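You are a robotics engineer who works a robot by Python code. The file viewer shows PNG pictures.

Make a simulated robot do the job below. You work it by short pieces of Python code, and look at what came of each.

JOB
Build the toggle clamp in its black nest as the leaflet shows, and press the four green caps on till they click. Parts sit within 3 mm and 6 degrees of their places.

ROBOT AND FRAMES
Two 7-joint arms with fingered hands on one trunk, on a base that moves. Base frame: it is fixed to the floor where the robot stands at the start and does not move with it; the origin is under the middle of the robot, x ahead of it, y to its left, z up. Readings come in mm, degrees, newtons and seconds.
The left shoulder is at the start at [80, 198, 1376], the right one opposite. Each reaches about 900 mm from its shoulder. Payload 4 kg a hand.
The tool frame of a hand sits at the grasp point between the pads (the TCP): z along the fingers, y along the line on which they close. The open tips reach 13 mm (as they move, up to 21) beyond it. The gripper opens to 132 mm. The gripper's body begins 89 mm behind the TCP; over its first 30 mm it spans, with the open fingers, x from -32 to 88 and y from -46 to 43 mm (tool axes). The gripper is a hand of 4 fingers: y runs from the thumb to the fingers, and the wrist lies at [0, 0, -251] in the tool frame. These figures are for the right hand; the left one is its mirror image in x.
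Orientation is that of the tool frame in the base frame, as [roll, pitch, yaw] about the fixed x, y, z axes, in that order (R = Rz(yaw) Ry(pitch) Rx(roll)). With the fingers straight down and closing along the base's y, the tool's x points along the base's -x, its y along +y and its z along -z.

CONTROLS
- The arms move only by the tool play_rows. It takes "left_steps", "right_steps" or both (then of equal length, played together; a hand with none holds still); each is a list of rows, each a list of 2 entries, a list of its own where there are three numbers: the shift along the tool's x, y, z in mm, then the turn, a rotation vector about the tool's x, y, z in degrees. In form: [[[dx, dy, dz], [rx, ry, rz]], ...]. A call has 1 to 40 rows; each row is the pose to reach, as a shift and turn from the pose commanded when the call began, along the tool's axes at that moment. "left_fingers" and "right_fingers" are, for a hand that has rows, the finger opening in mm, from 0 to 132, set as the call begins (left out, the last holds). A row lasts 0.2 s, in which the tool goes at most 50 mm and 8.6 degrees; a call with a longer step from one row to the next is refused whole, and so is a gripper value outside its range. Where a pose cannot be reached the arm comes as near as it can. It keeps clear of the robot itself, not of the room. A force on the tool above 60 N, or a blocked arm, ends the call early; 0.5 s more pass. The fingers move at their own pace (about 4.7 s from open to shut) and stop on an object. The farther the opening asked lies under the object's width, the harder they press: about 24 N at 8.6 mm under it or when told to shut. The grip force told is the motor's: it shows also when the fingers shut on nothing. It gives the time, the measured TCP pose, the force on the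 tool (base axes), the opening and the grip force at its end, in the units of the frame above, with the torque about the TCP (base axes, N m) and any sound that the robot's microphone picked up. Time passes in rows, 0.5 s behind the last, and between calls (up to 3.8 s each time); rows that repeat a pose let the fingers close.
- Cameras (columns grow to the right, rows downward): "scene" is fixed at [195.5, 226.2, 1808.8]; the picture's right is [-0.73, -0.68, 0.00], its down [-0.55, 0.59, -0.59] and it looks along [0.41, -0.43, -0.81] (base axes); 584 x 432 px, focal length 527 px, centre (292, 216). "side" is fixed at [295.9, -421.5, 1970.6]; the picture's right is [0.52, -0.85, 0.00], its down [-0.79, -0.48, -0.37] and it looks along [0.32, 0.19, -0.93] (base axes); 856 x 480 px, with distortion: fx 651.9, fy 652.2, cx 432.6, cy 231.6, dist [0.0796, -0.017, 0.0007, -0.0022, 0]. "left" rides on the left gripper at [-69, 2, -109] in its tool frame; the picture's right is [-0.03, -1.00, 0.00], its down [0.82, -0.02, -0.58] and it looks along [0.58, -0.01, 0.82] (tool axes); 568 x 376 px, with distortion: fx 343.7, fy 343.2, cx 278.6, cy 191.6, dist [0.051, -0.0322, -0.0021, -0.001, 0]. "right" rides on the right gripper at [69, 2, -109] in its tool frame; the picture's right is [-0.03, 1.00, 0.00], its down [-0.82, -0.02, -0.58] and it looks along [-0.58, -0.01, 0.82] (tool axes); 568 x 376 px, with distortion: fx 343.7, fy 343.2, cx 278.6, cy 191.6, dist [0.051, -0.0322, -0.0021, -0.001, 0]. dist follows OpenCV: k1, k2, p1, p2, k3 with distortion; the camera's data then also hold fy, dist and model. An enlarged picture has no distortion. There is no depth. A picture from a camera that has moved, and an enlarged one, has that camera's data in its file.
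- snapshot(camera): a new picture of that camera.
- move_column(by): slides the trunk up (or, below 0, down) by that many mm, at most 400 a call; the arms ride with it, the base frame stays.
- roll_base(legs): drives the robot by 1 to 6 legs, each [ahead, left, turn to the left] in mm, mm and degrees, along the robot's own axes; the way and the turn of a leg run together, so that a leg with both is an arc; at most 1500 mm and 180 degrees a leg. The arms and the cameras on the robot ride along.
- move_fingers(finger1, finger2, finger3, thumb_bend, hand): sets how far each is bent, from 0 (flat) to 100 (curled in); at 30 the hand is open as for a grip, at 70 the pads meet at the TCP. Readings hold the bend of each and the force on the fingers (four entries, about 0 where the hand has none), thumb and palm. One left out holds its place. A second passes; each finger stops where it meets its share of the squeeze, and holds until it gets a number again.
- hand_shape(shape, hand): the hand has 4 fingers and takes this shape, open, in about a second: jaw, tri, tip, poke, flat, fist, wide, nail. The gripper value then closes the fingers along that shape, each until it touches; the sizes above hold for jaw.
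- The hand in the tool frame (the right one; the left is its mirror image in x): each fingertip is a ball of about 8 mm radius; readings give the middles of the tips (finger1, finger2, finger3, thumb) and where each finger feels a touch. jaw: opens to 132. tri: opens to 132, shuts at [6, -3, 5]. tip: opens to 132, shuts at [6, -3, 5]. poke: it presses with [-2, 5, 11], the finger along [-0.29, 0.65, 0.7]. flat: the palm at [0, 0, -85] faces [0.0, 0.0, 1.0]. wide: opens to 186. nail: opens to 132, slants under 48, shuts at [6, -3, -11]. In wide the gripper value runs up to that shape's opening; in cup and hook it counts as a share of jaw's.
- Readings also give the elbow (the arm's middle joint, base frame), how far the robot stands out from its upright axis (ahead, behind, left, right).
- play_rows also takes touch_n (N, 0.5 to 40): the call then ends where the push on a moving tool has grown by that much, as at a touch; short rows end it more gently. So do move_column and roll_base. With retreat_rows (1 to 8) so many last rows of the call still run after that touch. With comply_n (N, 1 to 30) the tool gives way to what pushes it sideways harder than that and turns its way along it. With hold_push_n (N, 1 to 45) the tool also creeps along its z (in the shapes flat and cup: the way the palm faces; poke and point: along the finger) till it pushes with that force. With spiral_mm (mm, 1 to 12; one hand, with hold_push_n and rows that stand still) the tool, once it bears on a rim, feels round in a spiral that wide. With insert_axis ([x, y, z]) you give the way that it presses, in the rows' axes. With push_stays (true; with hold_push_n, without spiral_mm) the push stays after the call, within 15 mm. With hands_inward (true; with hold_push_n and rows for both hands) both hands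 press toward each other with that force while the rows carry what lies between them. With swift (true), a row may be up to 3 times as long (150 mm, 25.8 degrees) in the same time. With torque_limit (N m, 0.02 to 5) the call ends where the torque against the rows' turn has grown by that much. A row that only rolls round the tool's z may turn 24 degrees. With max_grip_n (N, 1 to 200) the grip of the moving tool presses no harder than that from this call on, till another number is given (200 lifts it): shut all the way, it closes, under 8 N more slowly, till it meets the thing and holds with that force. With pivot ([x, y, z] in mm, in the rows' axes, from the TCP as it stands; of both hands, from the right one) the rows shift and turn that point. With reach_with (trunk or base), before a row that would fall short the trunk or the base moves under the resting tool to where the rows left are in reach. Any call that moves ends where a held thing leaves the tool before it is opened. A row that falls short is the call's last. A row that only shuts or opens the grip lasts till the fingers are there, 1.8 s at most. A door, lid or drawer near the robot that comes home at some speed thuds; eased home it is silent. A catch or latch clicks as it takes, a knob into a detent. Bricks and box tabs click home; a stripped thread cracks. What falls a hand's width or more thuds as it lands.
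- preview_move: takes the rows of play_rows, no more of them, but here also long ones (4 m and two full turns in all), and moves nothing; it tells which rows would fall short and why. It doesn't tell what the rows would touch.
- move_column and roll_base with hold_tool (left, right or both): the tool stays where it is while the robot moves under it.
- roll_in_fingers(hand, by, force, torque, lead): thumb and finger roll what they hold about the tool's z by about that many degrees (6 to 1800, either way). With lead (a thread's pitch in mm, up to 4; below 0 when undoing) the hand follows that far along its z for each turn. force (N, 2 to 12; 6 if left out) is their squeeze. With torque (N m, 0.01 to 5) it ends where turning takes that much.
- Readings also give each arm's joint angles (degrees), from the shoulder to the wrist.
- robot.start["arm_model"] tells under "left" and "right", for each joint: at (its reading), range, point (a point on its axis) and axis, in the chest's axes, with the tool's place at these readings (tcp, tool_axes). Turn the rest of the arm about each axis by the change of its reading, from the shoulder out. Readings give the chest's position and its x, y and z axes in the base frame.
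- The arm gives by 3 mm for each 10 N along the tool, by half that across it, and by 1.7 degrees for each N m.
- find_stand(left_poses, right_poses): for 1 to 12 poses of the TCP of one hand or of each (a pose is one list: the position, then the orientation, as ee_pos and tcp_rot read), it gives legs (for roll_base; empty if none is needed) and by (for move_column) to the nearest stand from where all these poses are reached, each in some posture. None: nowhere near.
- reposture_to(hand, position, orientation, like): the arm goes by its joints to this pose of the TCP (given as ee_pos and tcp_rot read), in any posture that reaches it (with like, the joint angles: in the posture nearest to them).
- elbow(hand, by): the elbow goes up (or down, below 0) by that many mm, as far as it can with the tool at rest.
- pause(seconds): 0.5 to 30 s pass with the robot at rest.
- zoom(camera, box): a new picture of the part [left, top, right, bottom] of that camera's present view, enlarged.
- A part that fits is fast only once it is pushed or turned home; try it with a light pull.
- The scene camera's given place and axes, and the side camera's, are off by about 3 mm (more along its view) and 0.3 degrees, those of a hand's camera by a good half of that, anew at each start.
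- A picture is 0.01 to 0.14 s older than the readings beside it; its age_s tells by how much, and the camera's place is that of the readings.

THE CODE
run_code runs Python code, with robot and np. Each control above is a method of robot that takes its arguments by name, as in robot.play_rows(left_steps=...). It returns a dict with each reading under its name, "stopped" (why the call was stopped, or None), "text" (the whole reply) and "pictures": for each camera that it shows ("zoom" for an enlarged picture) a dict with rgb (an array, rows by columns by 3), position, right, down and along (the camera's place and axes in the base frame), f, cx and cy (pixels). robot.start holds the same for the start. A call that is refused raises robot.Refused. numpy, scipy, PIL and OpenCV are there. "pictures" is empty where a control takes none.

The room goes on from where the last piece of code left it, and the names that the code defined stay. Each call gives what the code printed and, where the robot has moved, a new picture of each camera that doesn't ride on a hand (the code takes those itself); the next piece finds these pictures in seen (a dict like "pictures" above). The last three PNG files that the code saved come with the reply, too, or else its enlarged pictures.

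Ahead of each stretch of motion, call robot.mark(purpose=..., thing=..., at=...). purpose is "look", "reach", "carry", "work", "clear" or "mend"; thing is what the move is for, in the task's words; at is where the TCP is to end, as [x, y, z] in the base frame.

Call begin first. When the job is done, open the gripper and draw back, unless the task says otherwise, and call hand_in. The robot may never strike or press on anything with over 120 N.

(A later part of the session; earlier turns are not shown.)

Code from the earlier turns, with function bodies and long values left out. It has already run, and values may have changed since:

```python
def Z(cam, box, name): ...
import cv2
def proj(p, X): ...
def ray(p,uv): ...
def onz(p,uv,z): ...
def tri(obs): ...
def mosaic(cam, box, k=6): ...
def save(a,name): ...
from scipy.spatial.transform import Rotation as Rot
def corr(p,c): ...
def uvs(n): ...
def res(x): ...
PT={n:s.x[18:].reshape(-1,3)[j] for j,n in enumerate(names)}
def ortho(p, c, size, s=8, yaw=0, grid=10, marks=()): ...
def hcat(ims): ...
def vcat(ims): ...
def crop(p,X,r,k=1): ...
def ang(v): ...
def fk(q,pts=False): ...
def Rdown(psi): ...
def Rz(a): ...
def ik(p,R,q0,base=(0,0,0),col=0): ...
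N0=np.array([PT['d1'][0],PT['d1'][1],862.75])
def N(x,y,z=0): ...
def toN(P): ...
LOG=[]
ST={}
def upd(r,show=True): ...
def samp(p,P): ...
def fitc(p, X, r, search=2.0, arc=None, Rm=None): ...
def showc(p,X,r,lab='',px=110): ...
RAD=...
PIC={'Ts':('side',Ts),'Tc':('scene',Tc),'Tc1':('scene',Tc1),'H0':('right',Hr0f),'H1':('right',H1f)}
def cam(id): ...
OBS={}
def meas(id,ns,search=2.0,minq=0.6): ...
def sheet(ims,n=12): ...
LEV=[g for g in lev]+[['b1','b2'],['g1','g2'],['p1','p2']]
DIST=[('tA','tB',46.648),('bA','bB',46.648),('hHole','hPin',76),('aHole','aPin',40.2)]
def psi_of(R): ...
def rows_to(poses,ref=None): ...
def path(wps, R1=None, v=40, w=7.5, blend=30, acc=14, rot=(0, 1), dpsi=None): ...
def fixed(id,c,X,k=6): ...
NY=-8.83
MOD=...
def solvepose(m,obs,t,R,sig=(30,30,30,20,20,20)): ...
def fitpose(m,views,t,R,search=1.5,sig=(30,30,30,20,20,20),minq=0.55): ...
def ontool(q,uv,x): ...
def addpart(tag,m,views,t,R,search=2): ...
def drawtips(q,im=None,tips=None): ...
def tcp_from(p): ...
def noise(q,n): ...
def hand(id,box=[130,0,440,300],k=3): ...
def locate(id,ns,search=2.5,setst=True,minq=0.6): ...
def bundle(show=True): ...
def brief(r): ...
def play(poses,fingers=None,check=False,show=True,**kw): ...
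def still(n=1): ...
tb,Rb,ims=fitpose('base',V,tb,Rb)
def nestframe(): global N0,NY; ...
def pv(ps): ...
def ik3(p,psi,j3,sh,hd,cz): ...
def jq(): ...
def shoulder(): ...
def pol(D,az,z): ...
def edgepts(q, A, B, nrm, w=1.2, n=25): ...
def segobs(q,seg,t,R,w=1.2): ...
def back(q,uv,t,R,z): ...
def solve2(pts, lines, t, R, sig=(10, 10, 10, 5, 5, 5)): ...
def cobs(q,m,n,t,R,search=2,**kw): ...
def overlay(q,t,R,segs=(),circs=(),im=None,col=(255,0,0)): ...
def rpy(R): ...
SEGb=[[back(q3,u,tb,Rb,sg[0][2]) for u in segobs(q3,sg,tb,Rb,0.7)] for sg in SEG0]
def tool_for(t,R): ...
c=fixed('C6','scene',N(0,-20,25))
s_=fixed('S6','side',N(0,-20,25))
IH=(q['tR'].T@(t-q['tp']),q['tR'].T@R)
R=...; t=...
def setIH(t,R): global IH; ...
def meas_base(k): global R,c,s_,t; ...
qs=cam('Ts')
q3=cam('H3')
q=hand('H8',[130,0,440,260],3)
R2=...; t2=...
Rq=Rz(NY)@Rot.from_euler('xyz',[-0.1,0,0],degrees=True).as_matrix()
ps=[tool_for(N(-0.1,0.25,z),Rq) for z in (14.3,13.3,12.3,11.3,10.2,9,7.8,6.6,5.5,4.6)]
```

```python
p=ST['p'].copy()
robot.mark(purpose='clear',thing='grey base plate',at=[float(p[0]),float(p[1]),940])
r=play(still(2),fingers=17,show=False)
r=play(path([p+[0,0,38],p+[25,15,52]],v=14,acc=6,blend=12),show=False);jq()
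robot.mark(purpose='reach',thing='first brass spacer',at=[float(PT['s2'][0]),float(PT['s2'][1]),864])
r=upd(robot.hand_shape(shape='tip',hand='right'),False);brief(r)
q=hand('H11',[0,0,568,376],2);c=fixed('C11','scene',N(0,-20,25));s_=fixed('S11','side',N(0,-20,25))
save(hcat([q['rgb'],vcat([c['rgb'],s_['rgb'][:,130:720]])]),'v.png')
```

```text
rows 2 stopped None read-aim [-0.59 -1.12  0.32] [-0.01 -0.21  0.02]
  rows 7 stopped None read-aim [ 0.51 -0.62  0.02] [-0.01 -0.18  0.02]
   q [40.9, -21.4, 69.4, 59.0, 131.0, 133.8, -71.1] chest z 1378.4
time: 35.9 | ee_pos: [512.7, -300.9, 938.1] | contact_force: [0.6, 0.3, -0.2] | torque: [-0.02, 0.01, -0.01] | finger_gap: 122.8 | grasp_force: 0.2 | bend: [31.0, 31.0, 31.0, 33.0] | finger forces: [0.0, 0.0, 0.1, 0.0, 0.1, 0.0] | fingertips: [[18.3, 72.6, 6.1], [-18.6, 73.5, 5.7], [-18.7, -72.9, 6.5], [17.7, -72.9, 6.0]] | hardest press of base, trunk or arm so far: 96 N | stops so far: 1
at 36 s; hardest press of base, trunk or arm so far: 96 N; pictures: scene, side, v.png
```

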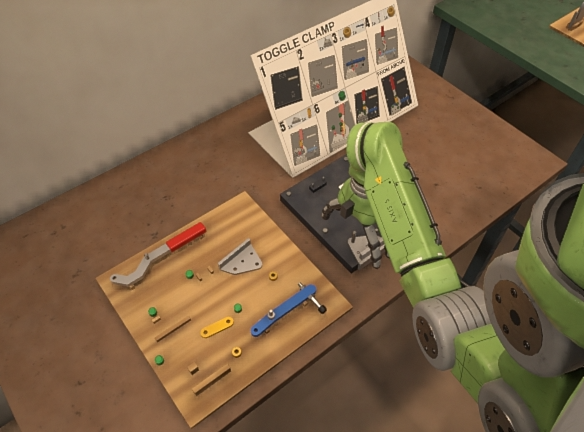

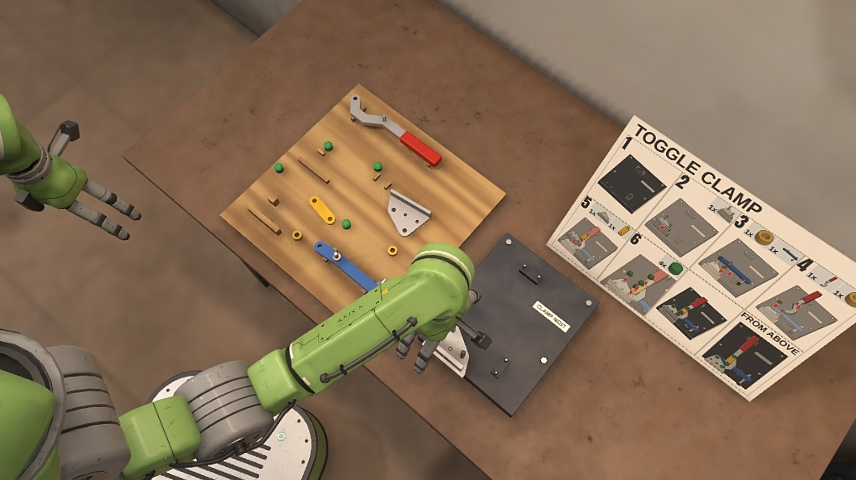

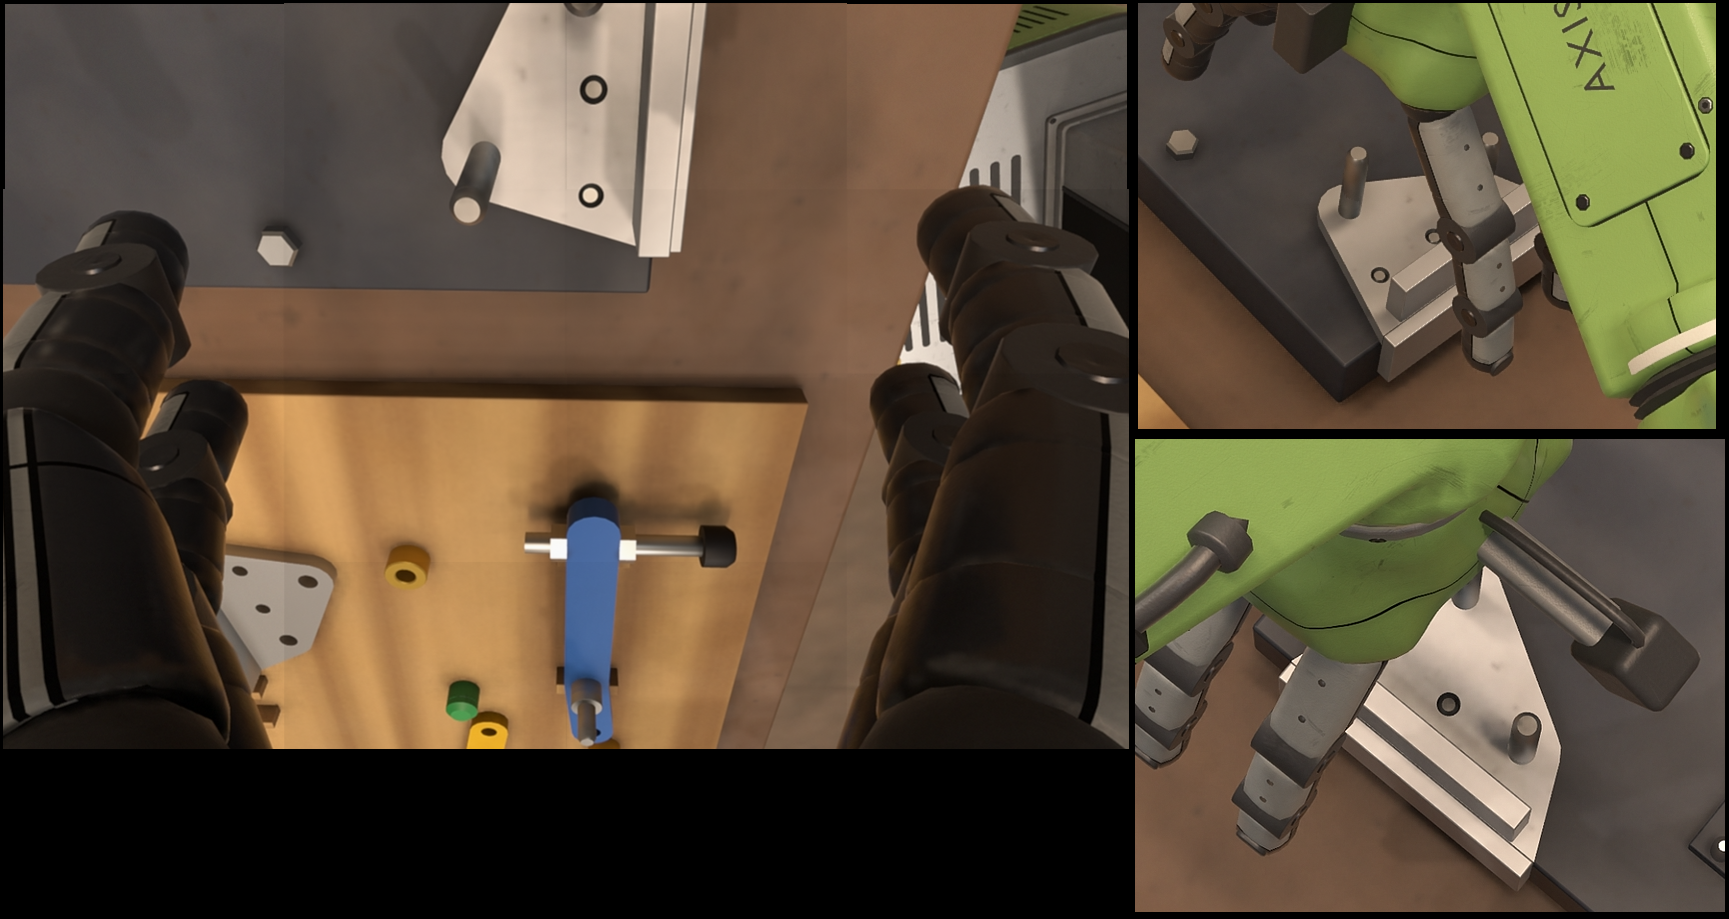

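```python
RAD.update(NA=2.77,NB=2.77)
PT['NA']=N(27,-10,42.3);PT['NB']=N(3,-50,42.3)
ims=meas('C11',['NA','NB','d1'],1)+meas('S11',['NB','d2'],1)+locate('H11',['d1','d2','tA','tB','t1','t2','s2','l2'],1.8)+meas('H11',['NA'])
LEV.append(['NA','NB']);DIST.append(('NA','NB',46.648))
bundle();nestframe();print(toN(PT['NA']),toN(PT['NB']),PT['s2'],PT['l1'],PT['trayFR'])
ST['p']=cam('H11')['tp'];ST['R']=cam('H11')['tR']
Rg=Rdown(261);G=PT['s2']-Rg@[12,0,0]
r=play(path([[570,-240,936],G+[0,0,65],G+[0,0,45]],Rg,v=16,acc=5,blend=30),fingers=27,check=True);jq()
q=hand('H12',[0,0,568,376],2);c=fixed('C12','scene',ST['p']);s_=fixed('S12','side',ST['p'])
save(vcat([hcat([q['rgb'],vcat([c['rgb'],s_['rgb'][:,130:720]])]),sheet(ims,15)]),'v.png')
```

```text
locate ['d1', 'd2', 'tA', 't1', 't2'] res [-0.01 -0.01 -0.    0.01  0.    0.06  0.02 -0.03 -0.01 -0.02] tcp [ 512.42 -300.32  938.55] vs est [-0.28  0.58  0.45]
rms 0.23 max 1.8 hand cal [ 0.05 -0.52 -0.37 -0.07 -0.05  0.09] +- [0.56 0.78 1.09 0.08 0.09 0.09]
{'H2t': array([-0.18,  0.12,  0.11,  0.01,  0.01, -0.01]), 'H3': array([ 0.13, -1.11, -0.64, -0.01,  0.01, -0.  ]), 'H5': array([ 0.08, -0.19, -0.4 , -0.  , -0.  , -0.02]), 'H11': array([ 0.43,  1.23,  0.2 ,  0.04, -0.01,  0.03])}
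nest [ 503.91 -304.64  865.32] -8.963551535678093 [array([  0.01, -26.03,   6.19]), array([  44.8, -110.1,   15.8]), array([  17.39, -110.11,   15.81]), array([193.59, -34.1 ,  23.78]), array([193.61, -65.59,  23.8 ])]
[26.91 -9.79 42.22] [  3.29 -50.05  42.21] [ 601.29 -148.36  860.07] [609.54  30.48 855.9 ] [ 812.76 -268.94  848.88]
time: 39.6 | ee_pos: [602.8, -133.6, 903.5] | contact_force: [-0.1, 0.9, -0.7] | torque: [0.0, 0.01, -0.02] | finger_gap: 26.5 | grasp_force: 0.0 | bend: [62.0, 62.0, 62.0, 62.0] | finger forces: [0.0, 0.0, 0.0, 0.1, 0.1, 0.1] | fingertips: [[18.0, 21.6, 5.4], [-18.0, 22.0, 5.1], [-17.6, -21.4, 5.6], [18.0, -22.4, 4.3]] | hardest press of base, trunk or arm so far: 96 N | stops so far: 1
  rows 16 stopped None read-aim [-0.37  2.91 -1.57] [-0.34 -0.25  0.3 ]
   q [15.0, -5.3, 53.2, 54.8, 133.8, 128.3, -40.3] chest z 1377.7
at 40 s; hardest press of base, trunk or arm so far: 96 N; pictures: scene, side, v.png
```

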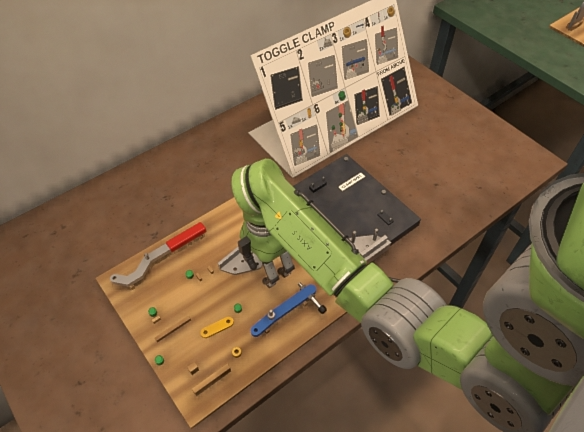

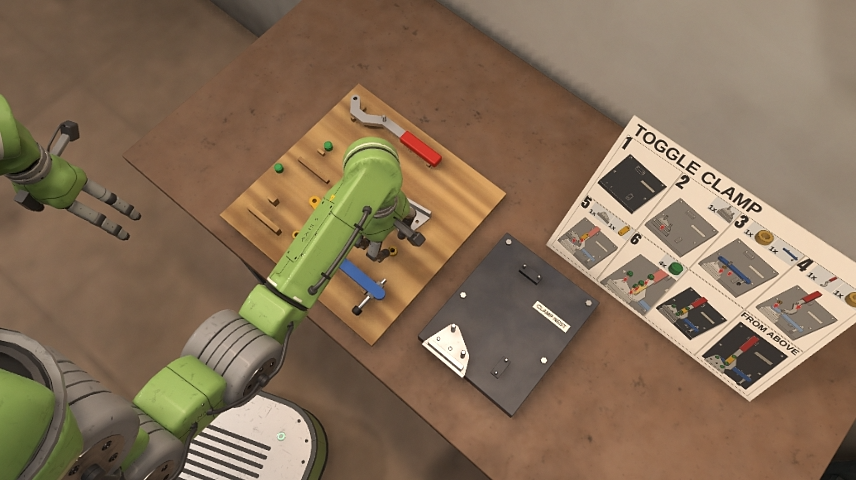

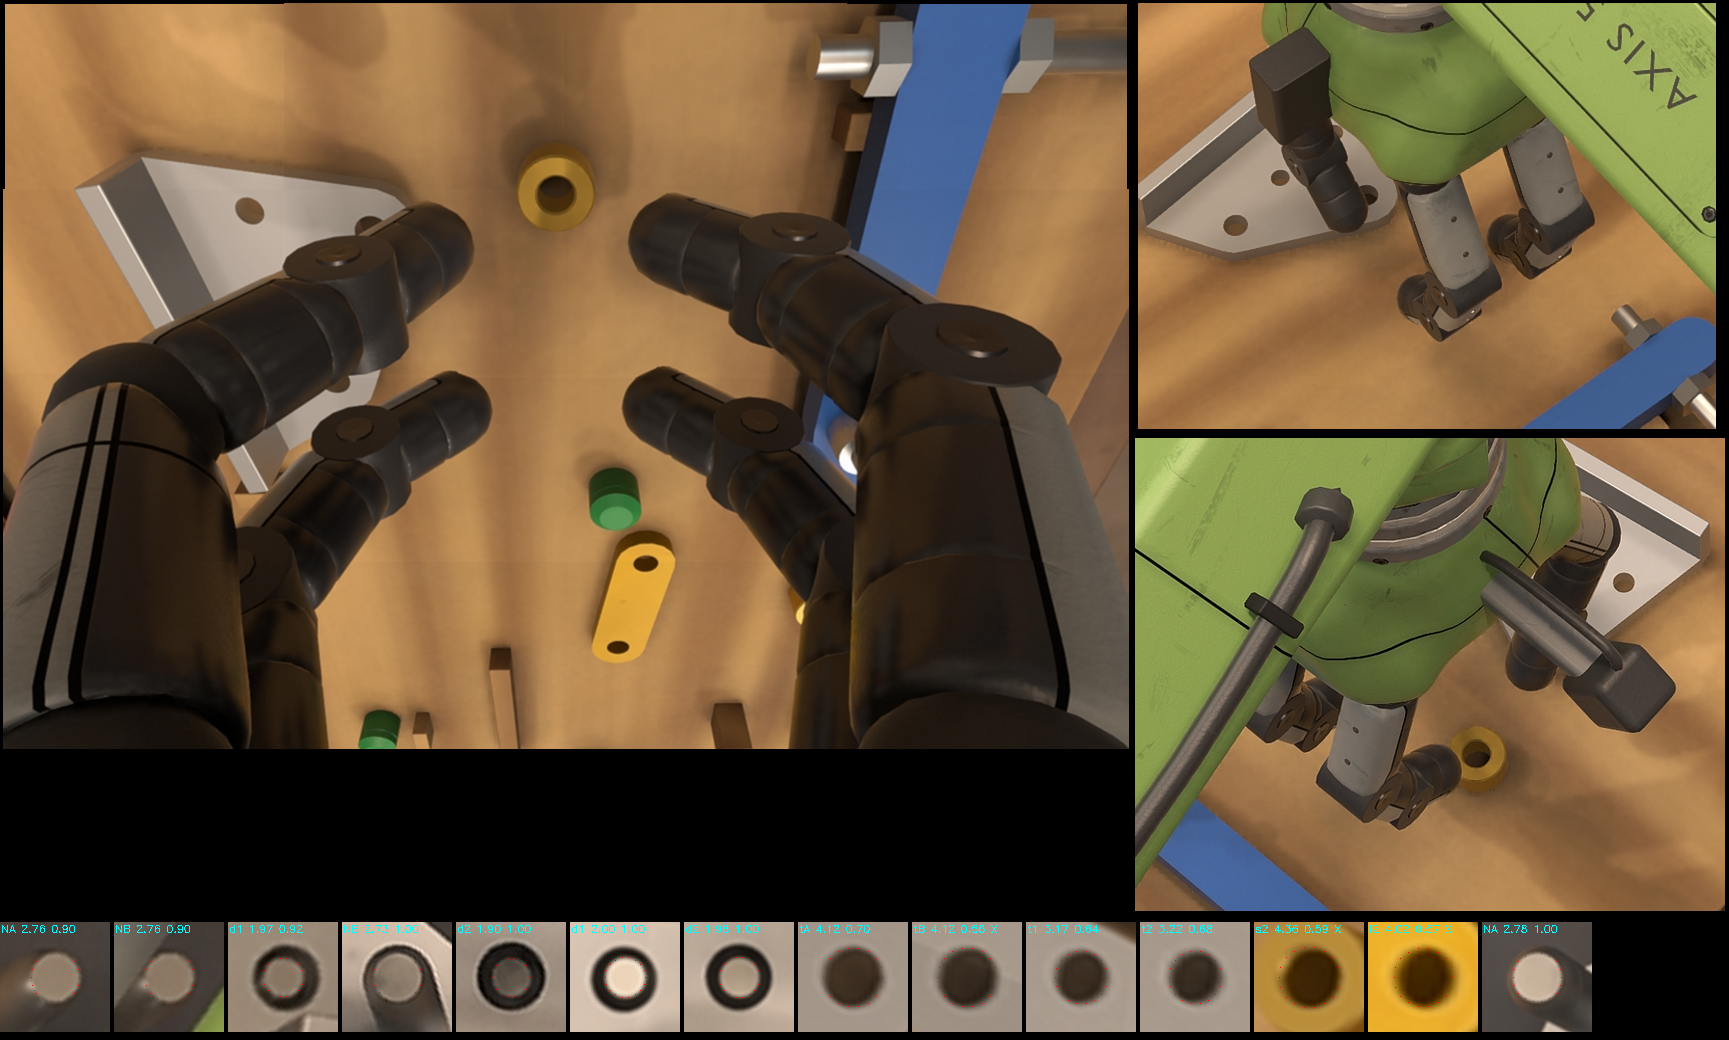

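```python
for k in ('tA','t1','t2'):OBS[('H11',k)]=(OBS[('H11',k)][0],1.5)
q=hand('H12',[100,0,440,340],3)
ims=locate('H12',['t1','s2','cap4','l2','l1'],2.5)
TZ=PT['l1'][2]-6
G=np.r_[PT['s2'][:2],TZ+13.2]-Rg@[18,0,0]
r=play(path([G+[0,0,22],G],Rg,v=5,acc=3,blend=8,rot=(0,.5)),touch_n=3)
q=hand('H13',[150,20,420,300],3)
ims=locate('H13',['s2','cap4'],2.5)
def intool(X):return ST['R'].T@(np.array(X)-ST['p'])
print('spacer in tool',intool(PT['s2']))
save(hcat([drawtips(cam('H13'))[:600],vcat(ims)]),'v.png')
```

```text
locate ['t1', 's2', 'cap4', 'l2', 'l1'] res [-0.   -0.01 -0.03  0.01  0.    0.02  0.01  0.01  0.01 -0.03] tcp [ 603.44 -135.21  903.8 ] vs est [ 0.46 -0.16 -0.48]
time: 42.4 | ee_pos: [604.4, -131.3, 864.7] | contact_force: [0.4, -0.5, 0.4] | torque: [-0.02, 0.0, -0.01] | finger_gap: 26.7 | grasp_force: 0.0 | bend: [62.0, 62.0, 62.0, 62.0] | finger forces: [0.1, 0.1, 0.3, 0.0, 0.0, 0.1] | fingertips: [[18.1, 20.9, 5.4], [-17.8, 20.8, 5.3], [-17.6, -21.4, 5.6], [18.0, -22.4, 4.3]] | touch: [-, -, [-17.6, -20.9, 15.1], -] | hardest press of base, trunk or arm so far: 96 N | stops so far: 1 | stopped in row 10 (right hand): the force on the tool changed by as much as was asked; the commanded pose now lies on the row's line, as far along as the tool got
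  rows 10 stopped stopped in row 10 (right hand): the force on the tool changed by as much as was asked; the commanded pose now lies on the row's line, as far along as the tool got read-aim [ 0.29 -0.72  1.6 ] [ 0.05  0.3  -0.2 ]
locate ['s2', 'cap4'] res [-0.08 -0.04  0.09  0.04] tcp [ 603.18 -132.72  867.9 ] vs est [-0.97 -2.03  3.2 ]
spacer in tool [15.76 -0.55  7.8 ]
at 42 s; hardest press of base, trunk or arm so far: 96 N; pictures: scene, side, v.png
```

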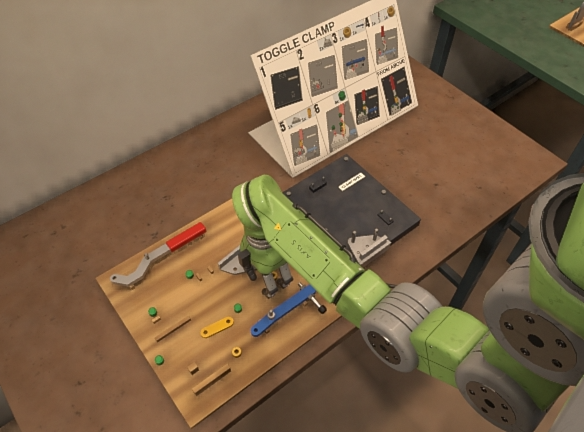

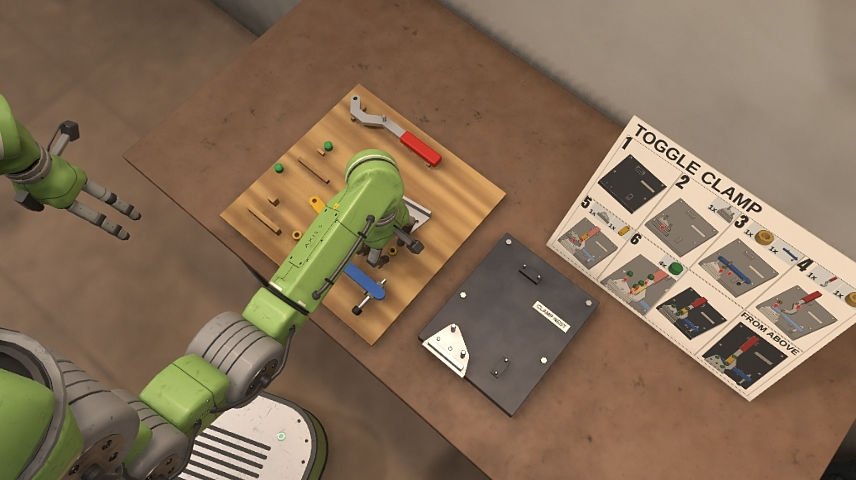

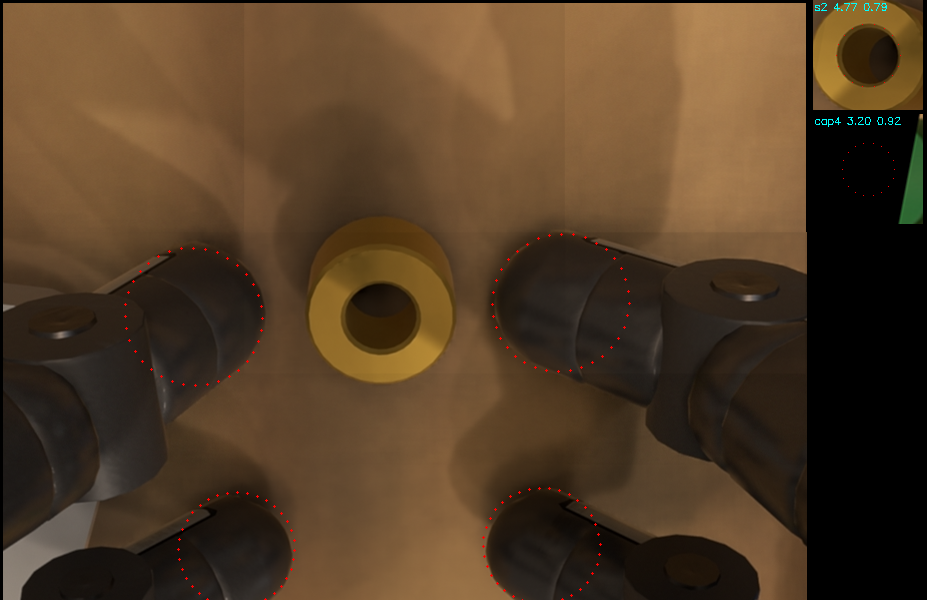

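```python
def meas(id,ns,search=2.0,minq=0.6):
    q=cam(id);ims=[];H,W=q['rgb'].shape[:2]
    for n in ns:
        OBS.pop((id,n),None);u=proj(q,PT[n])
        if not(15<u[0]<W-15 and 15<u[1]<H-15):continue
        X,rr,ql=fitc(q,PT[n],RAD[n],search)
        ok=ql>=minq and abs(rr-RAD[n])<0.2
        if ok:OBS[(id,n)]=(proj(q,X),0.35 if PIC[id][0]!='right' else 0.8)
        ims.append(showc(q,X,rr,f'{n} {rr:.2f} {ql:.2f}'+('' if ok else ' X')))
    return ims
OBS.pop(('H13','cap4'));ST['p']=np.array([604.15,-130.7,864.7]);ST['R']=Rg.copy()
q=hand('H13',[150,20,420,376],3)
ims=locate('H13',['s2','cap4','l2','l1'],3)
q=cam('H13');print('spacer in tool',intool(PT['s2']),rpy(ST['R']),fitc(q,PT['s2'],8.6,1,arc=(0,160)),fitc(cam('Ts'),PT['s2'],8.6,1))
G=np.r_[PT['s2'][:2],ST['p'][2]]-Rg@[18,0,0];print(G-ST['p'])
save(hcat(ims),'v.png')
```

```text
locate ['s2', 'cap4', 'l2', 'l1'] res [ 0.03 -0.01 -0.02 -0.03  0.01  0.03 -0.01  0.  ] tcp [ 603.66 -131.33  864.69] vs est [-0.49 -0.63 -0.01]
spacer in tool [17.19 -0.4   4.61] [179.88   0.   -99.19] (array([ 601.32, -148.45,  860.07]), np.float64(8.59153982495584), 1.0) (array([ 601.25, -148.38,  860.07]), np.float64(8.48416515891888), 1.0)
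[0.45 0.75 0.  ]
at 42 s; hardest press of base, trunk or arm so far: 96 N; pictures: v.png
```

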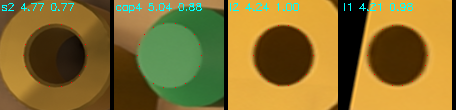

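```python
G=ST['p']+[0.35,0.6,0]
r=play([(G,ST['R'])]*5,fingers=11,max_grip_n=8)
q=hand('H14',[180,40,380,240],3)
save(q['rgb'],'v.png')
```

```text
time: 44.2 | ee_pos: [604.2, -131.6, 863.9] | contact_force: [0.0, 0.0, 0.4] | mean force: [-0.27, 0.26, 0.15] | torque: [-0.01, -0.02, 0.03] | finger_gap: 13.8 | grasp_force: 8.3 | bend: [66.0, 72.0, 72.0, 65.0] | finger forces: [6.4, 0.0, 0.0, 0.1, 6.5, 0.0] | fingertips: [[17.2, 14.2, 4.5], [-18.2, 6.1, 2.2], [-18.8, -6.1, 1.7], [17.9, -13.6, 5.5]] | touch: [[19.5, 9.5, 4.2], -, -, [17.2, -9.5, 5.6]] | hardest press of base, trunk or arm so far: 96 N | stops so far: 1
  rows 5 stopped None read-aim [ 0.19 -0.87 -0.79] [ 0.04  0.27 -0.01]
at 44 s; hardest press of base, trunk or arm so far: 96 N; pictures: scene, side, v.png
```

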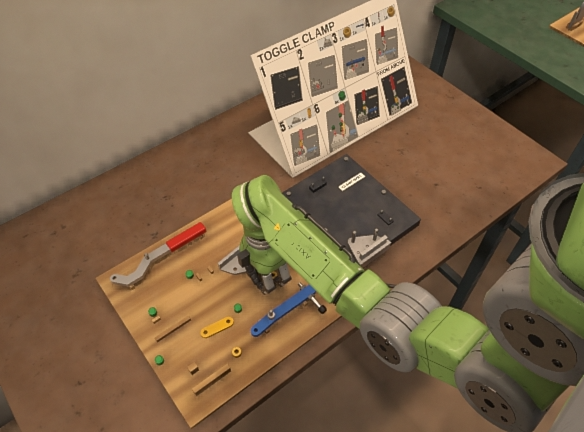

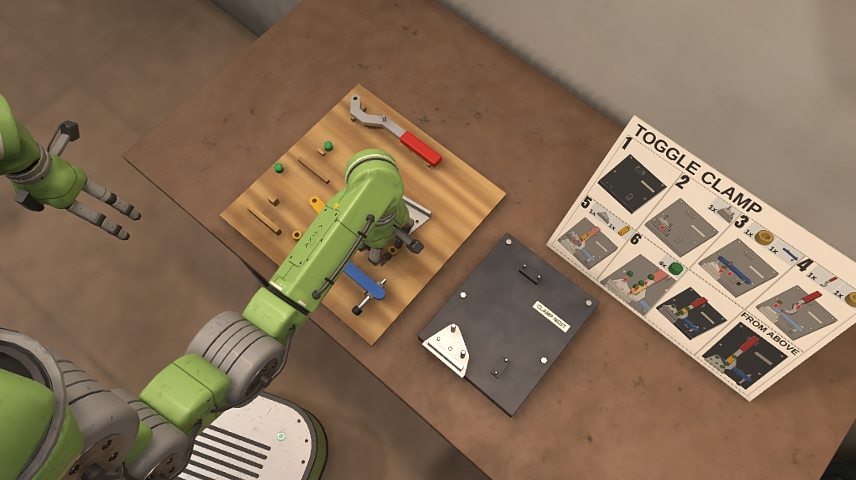

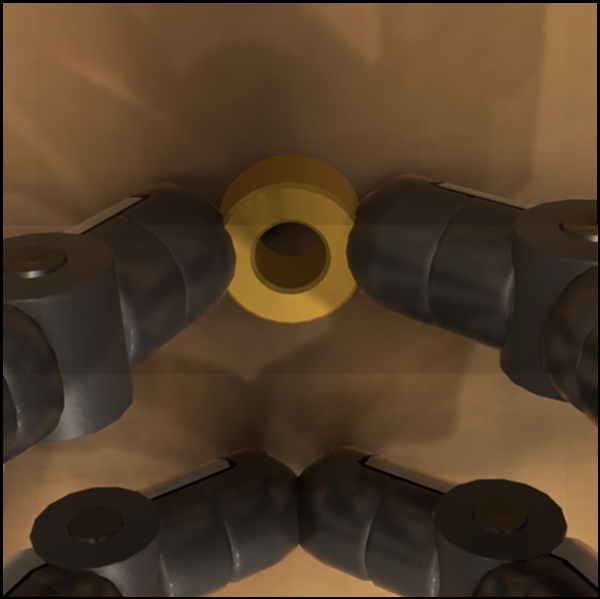

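```python
IH=(np.array([18,-0.2,4.6]),np.eye(3))
Rp=Rdown(180+NY-8.3);Hh=PT['NB']+[0,0,16]-Rp@IH[0]
robot.mark(purpose='carry',thing='first brass spacer onto the right pin of the base plate',at=[float(Hh[0]),float(Hh[1]),887])
p=ST['p'].copy()
r=play(path([p+[0,0,60],[570,-270,945],Hh+[0,0,14],Hh],Rp,v=20,acc=6,blend=35,rot=(0.12,0.9)),check=True);jq()
q=hand('H15',[100,0,440,376],3);c=fixed('C15','scene',PT['NB']);s_=fixed('S15','side',PT['NB'])
save(hcat([cv2.resize(q['rgb'],None,fx=.8,fy=.8,interpolation=cv2.INTER_AREA),vcat([c['rgb'],s_['rgb'][:,130:720]])]),'v.png')
```

```text
time: 48.4 | ee_pos: [516.3, -359.9, 926.8] | contact_force: [-0.4, 0.5, -1.0] | torque: [-0.01, -0.03, -0.01] | finger_gap: 13.8 | grasp_force: 7.7 | bend: [66.0, 72.0, 72.0, 65.0] | finger forces: [6.4, 0.0, 0.0, 0.0, 6.4, 0.0] | fingertips: [[17.2, 14.2, 4.5], [-18.2, 6.1, 2.2], [-18.8, -6.1, 1.7], [17.9, -13.6, 5.5]] | touch: [[19.7, 9.1, 4.7], -, -, [17.5, -9.1, 5.5]] | hardest press of base, trunk or arm so far: 96 N | stops so far: 1
  rows 19 stopped None read-aim [-0.31 -0.16 -1.33] [0.25 0.13 0.16]
   q [47.4, -3.3, 46.5, 66.0, 125.6, 140.8, 17.0] chest z 1377.3
at 48 s; hardest press of base, trunk or arm so far: 96 N; pictures: scene, side, v.png
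```

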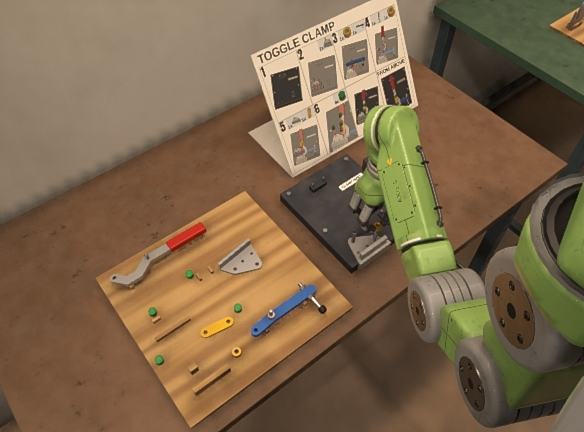

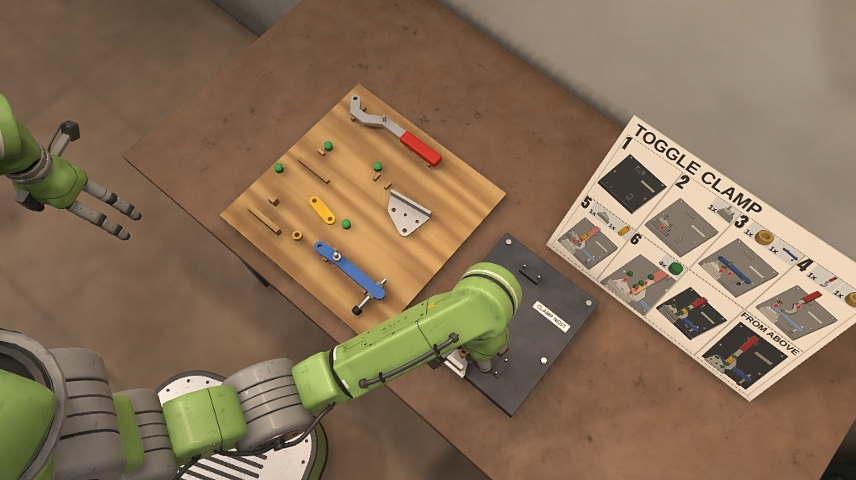

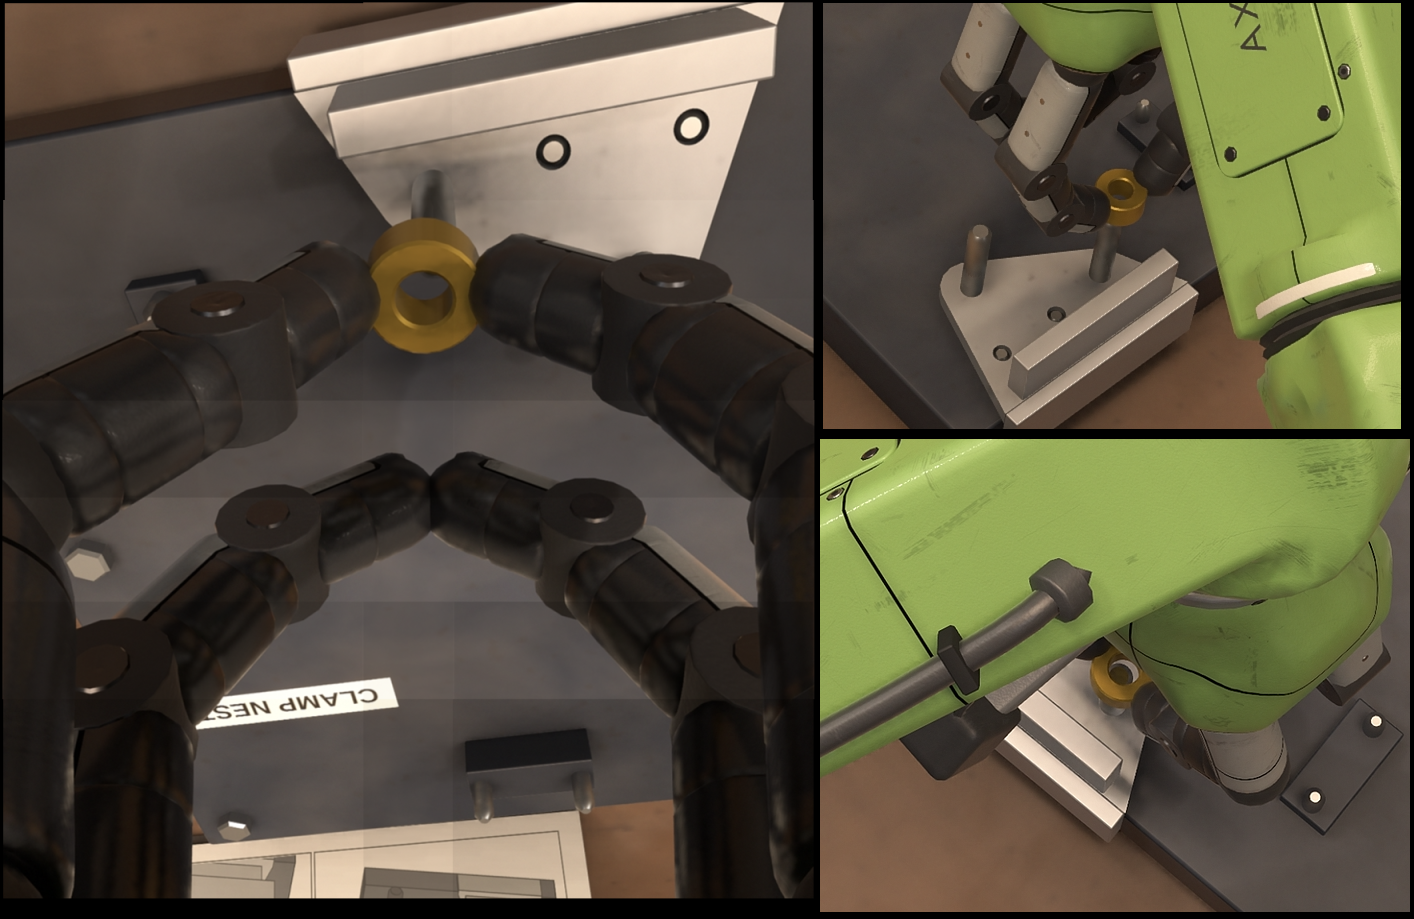

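```python
ims=locate('H15',['d1','d2'],3);q=cam('H15')
def ringpos(views,X0,r0,search=2.5,prior=None):
    X=np.array(X0,float);ims=[]
    for it in range(2):
        obs=[];ims=[]
        for id in views:
            v=cam(id);Y,rr,ql=fitc(v,X,r0,search if it==0 else 1);ims.append(showc(v,Y,rr,f'{id} {rr:.2f} {ql:.2f}'))
            if ql>0.5 and abs(rr-r0)<0.25:obs.append((v,proj(v,Y)))
        A=np.eye(3)*1e-2;b=A@np.array(X0,float);rs=[ray(v,u) for v,u in obs]
        for o,d in rs:M=np.eye(3)-np.outer(d,d);A=A+M;b=b+M@o
        X=np.linalg.solve(A,b)
    print('ring',toN(X),'res',[round(float(np.linalg.norm(np.cross(X-o,d))),2) for o,d in rs],'in tool',intool(X))
    return X,ims
X,im2=ringpos(['H15','C15','S15'],ST['p']+ST['R']@IH[0],4.75)
def bottom(q,X,h,r_):
    a=ang(q['position']-X);Y,rr,ql=fitc(q,X-[0,0,h],r_,1.0,arc=(a-50,a+50));return Y,rr,ql
Y,rr,ql=bottom(q,X,9.6,9.0);print('bottom',toN(Y),rr,ql,'pin',toN(PT['NB']))
Y0=bottom(cam('H13'),PT['s2'],9.6,9.0);print('check on tray',Y0[0]-PT['s2'],Y0[1:])
save(hcat(ims+im2+[showc(q,Y,rr)]),'v.png')
```

```text
locate ['d1', 'd2'] res [-0.01  0.    0.   -0.  ] tcp [ 516.16 -360.88  926.81] vs est [-0.29 -1.06 -0.66]
ring [  3.32 -51.68  57.53] res [0.05, 0.05] in tool [17.64 -0.56  3.99]
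bottom [  3.16 -51.65  47.93] 8.999560021426207 0.9705882352941176 pin [  3.29 -50.05  42.21]
check on tray [ 0.05 -0.   -9.6 ] (np.float64(9.000606281263423), 1.0)
at 48 s; hardest press of base, trunk or arm so far: 96 N; pictures: v.png
```

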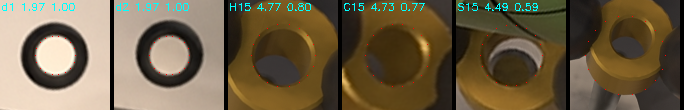

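```python
d=PT['NB']-Y;d[2]=0;p=ST['p']+d;z0=toN(X)[2]
ps=[(p+[0,0,z-z0],ST['R']) for z in (56.5,55,53.6,52.4,51.2,50,48.5,46.5,44,41,37.5,34,30.5,27,24,21.5,19.5,18.2,17.2,16.5)]
r=play(ps,touch_n=2.5)
q=hand('H16',[130,0,440,260],3);c=fixed('C16','scene',PT['NB'])
print(toN(ST['p']))
save(hcat([cv2.resize(q['rgb'],None,fx=.7,fy=.7,interpolation=cv2.INTER_AREA),c['rgb']]),'v.png')
```

```text
time: 50.6 | ee_pos: [517.8, -358.8, 918.1] | contact_force: [0.0, -1.2, -0.2] | torque: [-0.04, -0.01, 0.02] | finger_gap: 13.7 | grasp_force: 8.1 | bend: [67.0, 72.0, 72.0, 65.0] | finger forces: [6.2, 0.1, 0.1, 0.0, 7.4, 0.1] | fingertips: [[17.2, 14.2, 4.5], [-18.2, 6.1, 2.2], [-18.8, -6.1, 1.7], [17.9, -13.6, 5.5]] | touch: [[18.9, 8.1, 5.4], -, -, [18.1, -9.0, 5.4]] | hardest press of base, trunk or arm so far: 96 N | stops so far: 1 | stopped in row 9 (right hand): the force on the tool changed by as much as was asked; the commanded pose now lies on the row's line, as far along as the tool got
  rows 20 stopped stopped in row 9 (right hand): the force on the tool changed by as much as was asked; the commanded pose now lies on the row's line, as far along as the tool got read-aim [ 1.26  0.51 32.32] [ 0.01 -0.01  0.24]
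[ 21.17 -51.93  52.78]
at 51 s; hardest press of base, trunk or arm so far: 96 N; pictures: scene, side, v.png
```

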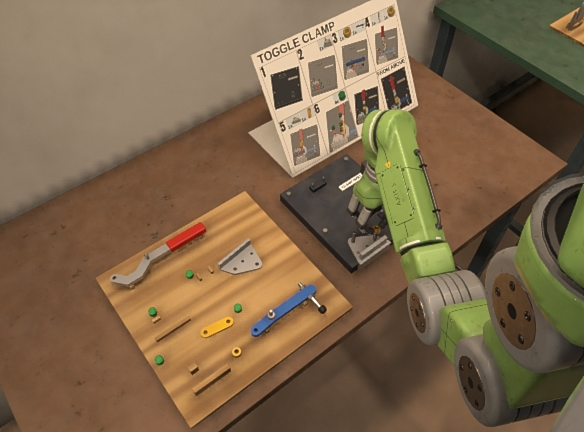

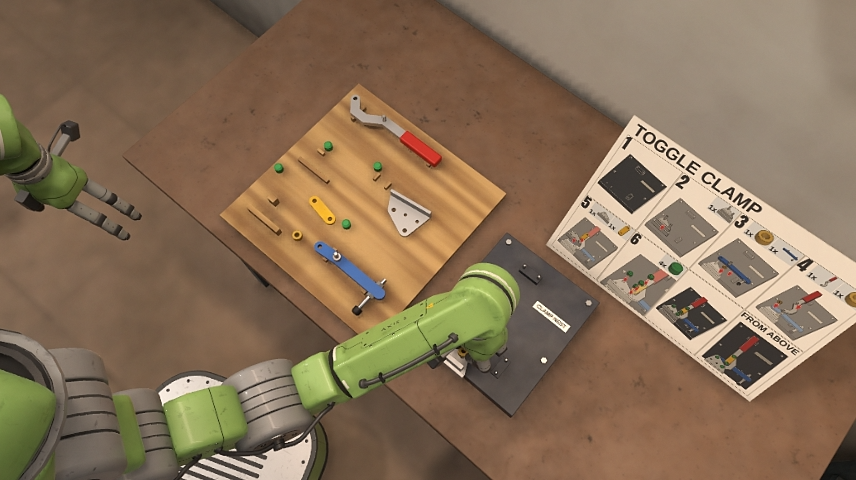

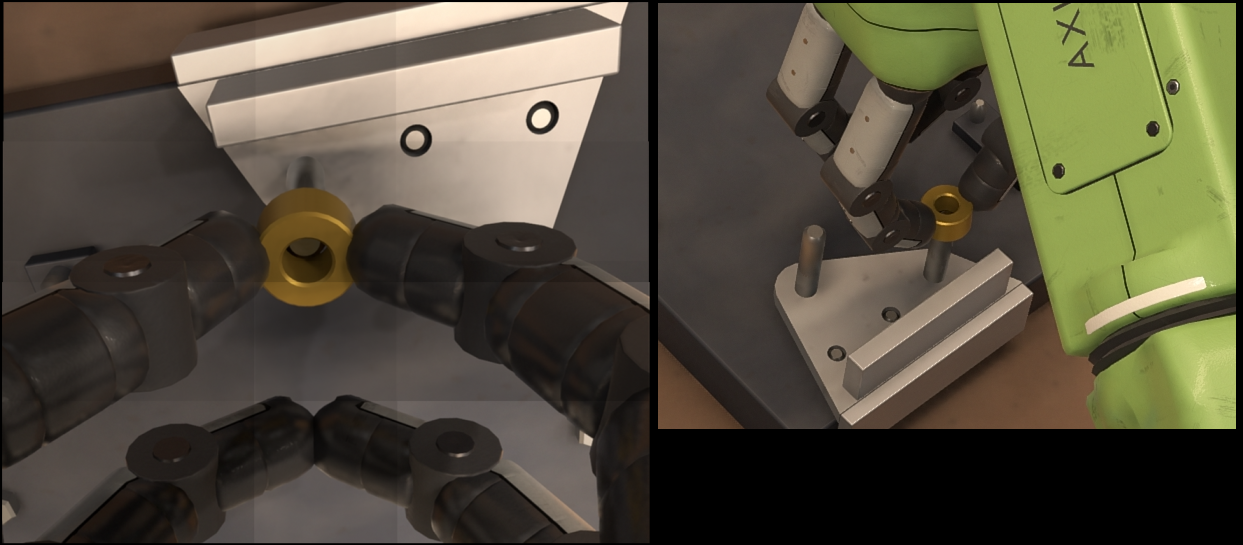

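```python
ims=locate('H16',['d1','d2'],3);X,im2=ringpos(['H16','C16'],ST['p']+ST['R']@[17.64,-0.56,4],4.75)
free=ST['p']+ST['R']@[17.64,-0.56,4];d=(PT['NB']-free);d[2]=0;print(d)
p=ST['p']+d*0.8;z0=toN(X)[2]
ps=[(p+[0,0,z-z0],ST['R']) for z in (z0-1,z0-3,43,40,37,34,31,28,25,22.5,20.3,18.7,17.5,16.6)]
r=play(ps,touch_n=4)
q=hand('H17',[130,0,440,260],3);c=fixed('C17','scene',PT['NB'])
print(toN(ST['p']))
save(hcat([cv2.resize(q['rgb'],None,fx=.7,fy=.7,interpolation=cv2.INTER_AREA),c['rgb']]),'v.png')
```

```text
locate ['d1', 'd2'] res [ 0.01 -0.01 -0.    0.01] tcp [ 517.66 -358.81  918.25] vs est [0.93 0.42 0.15]
ring [  4.41 -49.33  48.93] res [0.0] in tool [17.72 -0.48  4.04]
[-1.27 -0.43  0.  ]
time: 53.8 | ee_pos: [515.5, -358.0, 887.8] | contact_force: [0.2, -0.1, 0.5] | torque: [-0.01, 0.0, 0.03] | finger_gap: 13.7 | grasp_force: 7.8 | bend: [66.0, 72.0, 72.0, 65.0] | finger forces: [6.5, 0.0, 0.1, 0.1, 6.9, 0.0] | fingertips: [[17.2, 14.2, 4.5], [-18.2, 6.1, 2.2], [-18.8, -6.1, 1.7], [17.9, -13.6, 5.5]] | touch: [[18.9, 9.6, 4.3], -, -, [17.6, -9.9, 5.0]] | hardest press of base, trunk or arm so far: 96 N | stops so far: 1
  rows 14 stopped None read-aim [-1.14  1.16  1.87] [-0.03  0.   -0.01]
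[ 20.88 -51.72  20.89]
at 54 s; hardest press of base, trunk or arm so far: 96 N; pictures: scene, side, v.png
```

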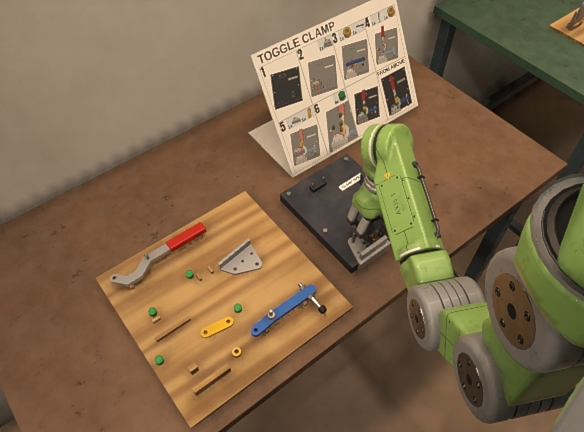

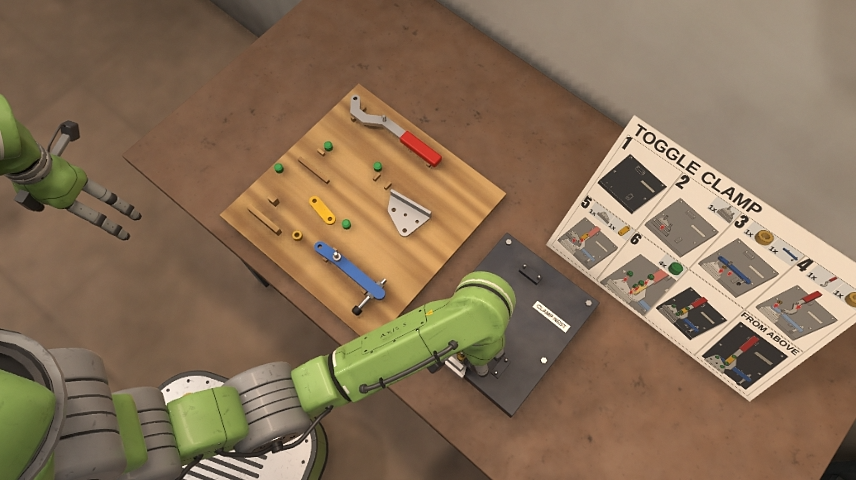

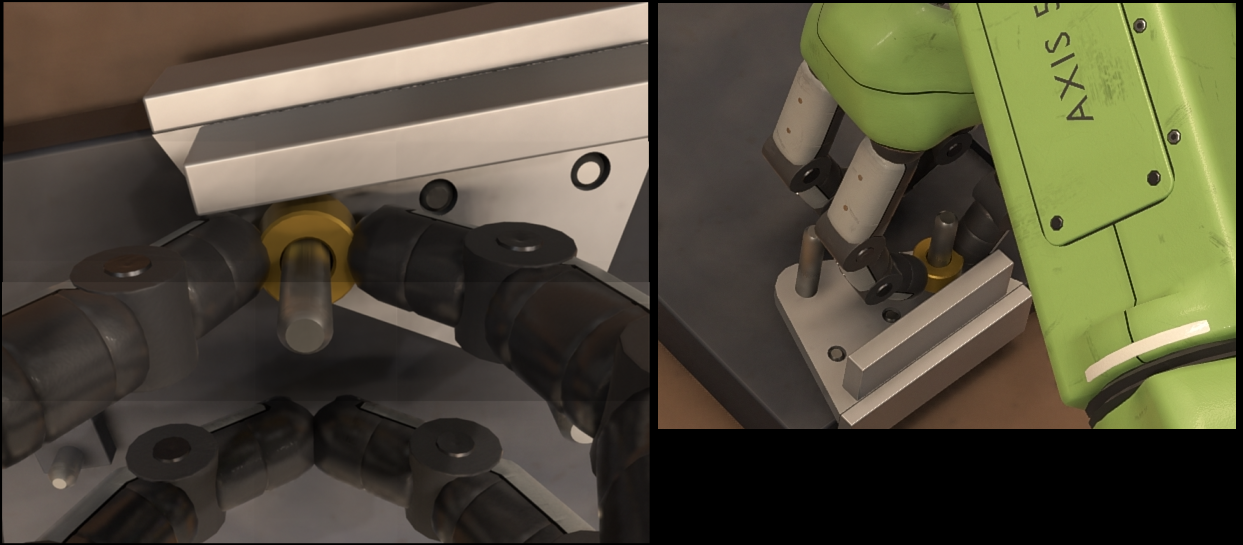

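```python
def Rx(a):return Rot.from_euler('x',a,degrees=True).as_matrix()
def Ry(a):return Rot.from_euler('y',a,degrees=True).as_matrix()
ims=locate('H17',['d1','d2','NB','g1'],3,setst=False)
Ra=Rz(ang(PT['aPin']-PT['aHole'])-ang([4,-40]));ta=PT['aHole']-Ra@[27,-10,0]
s_=fixed('S17','side',ta+Ra@[31,-60,0]);c=fixed('C17b','scene',ta+Ra@[31,-70,0])
SEGa=[[(41,-62,0),(41,-130,0)],[(21,-62,0),(21,-130,0)]]
ta,Ra=solve2(cobs(c,'arm','A',ta,Ra)+cobs(c,'arm','C',ta,Ra)+cobs(s_,'arm','A',ta,Ra)+cobs(s_,'arm','C',ta,Ra),[(v,sg,segobs(v,sg,ta,Ra,.8)) for sg in SEGa for v in (c,s_)],ta,Ra)
print(ta+Ra@[27,-10,0]-PT['aHole'],rpy(Ra))
Ra=Rz(rpy(Ra)[2])
Rg=Ra@Rx(-5.5)@Rdown(270);G=ta+Ra@[31,-105.7,-2.2]-Rg@[0,0,5]
p=ST['p'].copy()
robot.mark(purpose='clear',thing='first brass spacer',at=[float(p[0]),float(p[1]),935])
r=play(still(2),fingers=27,show=False)
r=play(path([p+[0,0,42]],v=14,acc=6),show=False)
robot.mark(purpose='reach',thing='blue clamp arm',at=[float(v) for v in G])
r=play(path([p+[8,12,56],[555,-240,935],G+[0,0,55],G+[0,0,28]],Rg,v=22,acc=7,blend=30,rot=(0.05,0.85)),check=True);jq()
q=hand('H18',[100,0,440,376],3);c=fixed('C18','scene',PT['NB']);s_=fixed('S18','side',PT['NB'])
ims=locate('H18',['aPin','aHole','cap4','s1','l2'],3)
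save(hcat([cv2.resize(overlay(cam('H18'),ta,Ra,SEGa+[[(15,-133.5,-1.25),(47,-133.5,-1.25)]],MOD['arm'].values()),None,fx=.8,fy=.8,interpolation=cv2.INTER_AREA),vcat([c['rgb'],s_['rgb'][:,130:720]]),vcat(ims)]),'v.png')
```

```text
locate ['d1', 'NB', 'g1'] res [ 0.01 -0.04 -0.03  0.09  0.01 -0.04] tcp [ 516.39 -358.79  887.24] vs est [-0.08  0.19  1.04]
  A r=4.20 q=1.00  C r=2.77 q=1.00  A r=4.25 q=1.00  C r=2.76 q=1.00  res [ 0.04  0.02  0.02  0.02  0.02 -0.02 -0.01 -0.02 -0.04  0.09  0.06  0.04 -0.04 -0.03 -0.05 -0.07] sd [0.05 0.03 0.13 0.1  0.12 0.04]
[-0.   -0.01 -0.04] [ 0.   -0.   -8.92]
  rows 2 stopped None read-aim [-0.97  1.18  1.49] [-0.03  0.   -0.01]
  rows 6 stopped None read-aim [-0.57  0.58 -0.01] [-0.02  0.   -0.01]
time: 61.3 | ee_pos: [526.8, -128.5, 903.4] | contact_force: [0.8, -0.9, 0.0] | torque: [0.0, 0.06, -0.03] | finger_gap: 27.2 | grasp_force: 0.1 | bend: [62.0, 62.0, 62.0, 61.0] | finger forces: [0.1, 0.0, 0.1, 0.0, 0.1, 0.0] | fingertips: [[18.2, 20.3, 4.4], [-18.0, 22.0, 5.1], [-18.0, -21.3, 4.1], [18.2, -21.0, 4.8]] | hardest press of base, trunk or arm so far: 96 N | stops so far: 1
  rows 20 stopped None read-aim [0.88 1.41 2.66] [-0.13 -0.18 -0.36]
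   q [11.1, -24.0, 60.4, 68.3, 125.1, 133.4, -40.7] chest z 1378.0
locate ['aPin', 'aHole', 's1', 'l2'] res [ 0.03 -0.03  0.   -0.01 -0.02  0.03 -0.01  0.01] tcp [ 525.61 -129.01  902.44] vs est [-0.75  0.2   0.38]
at 61 s; hardest press of base, trunk or arm so far: 96 N; pictures: scene, side, v.png
```

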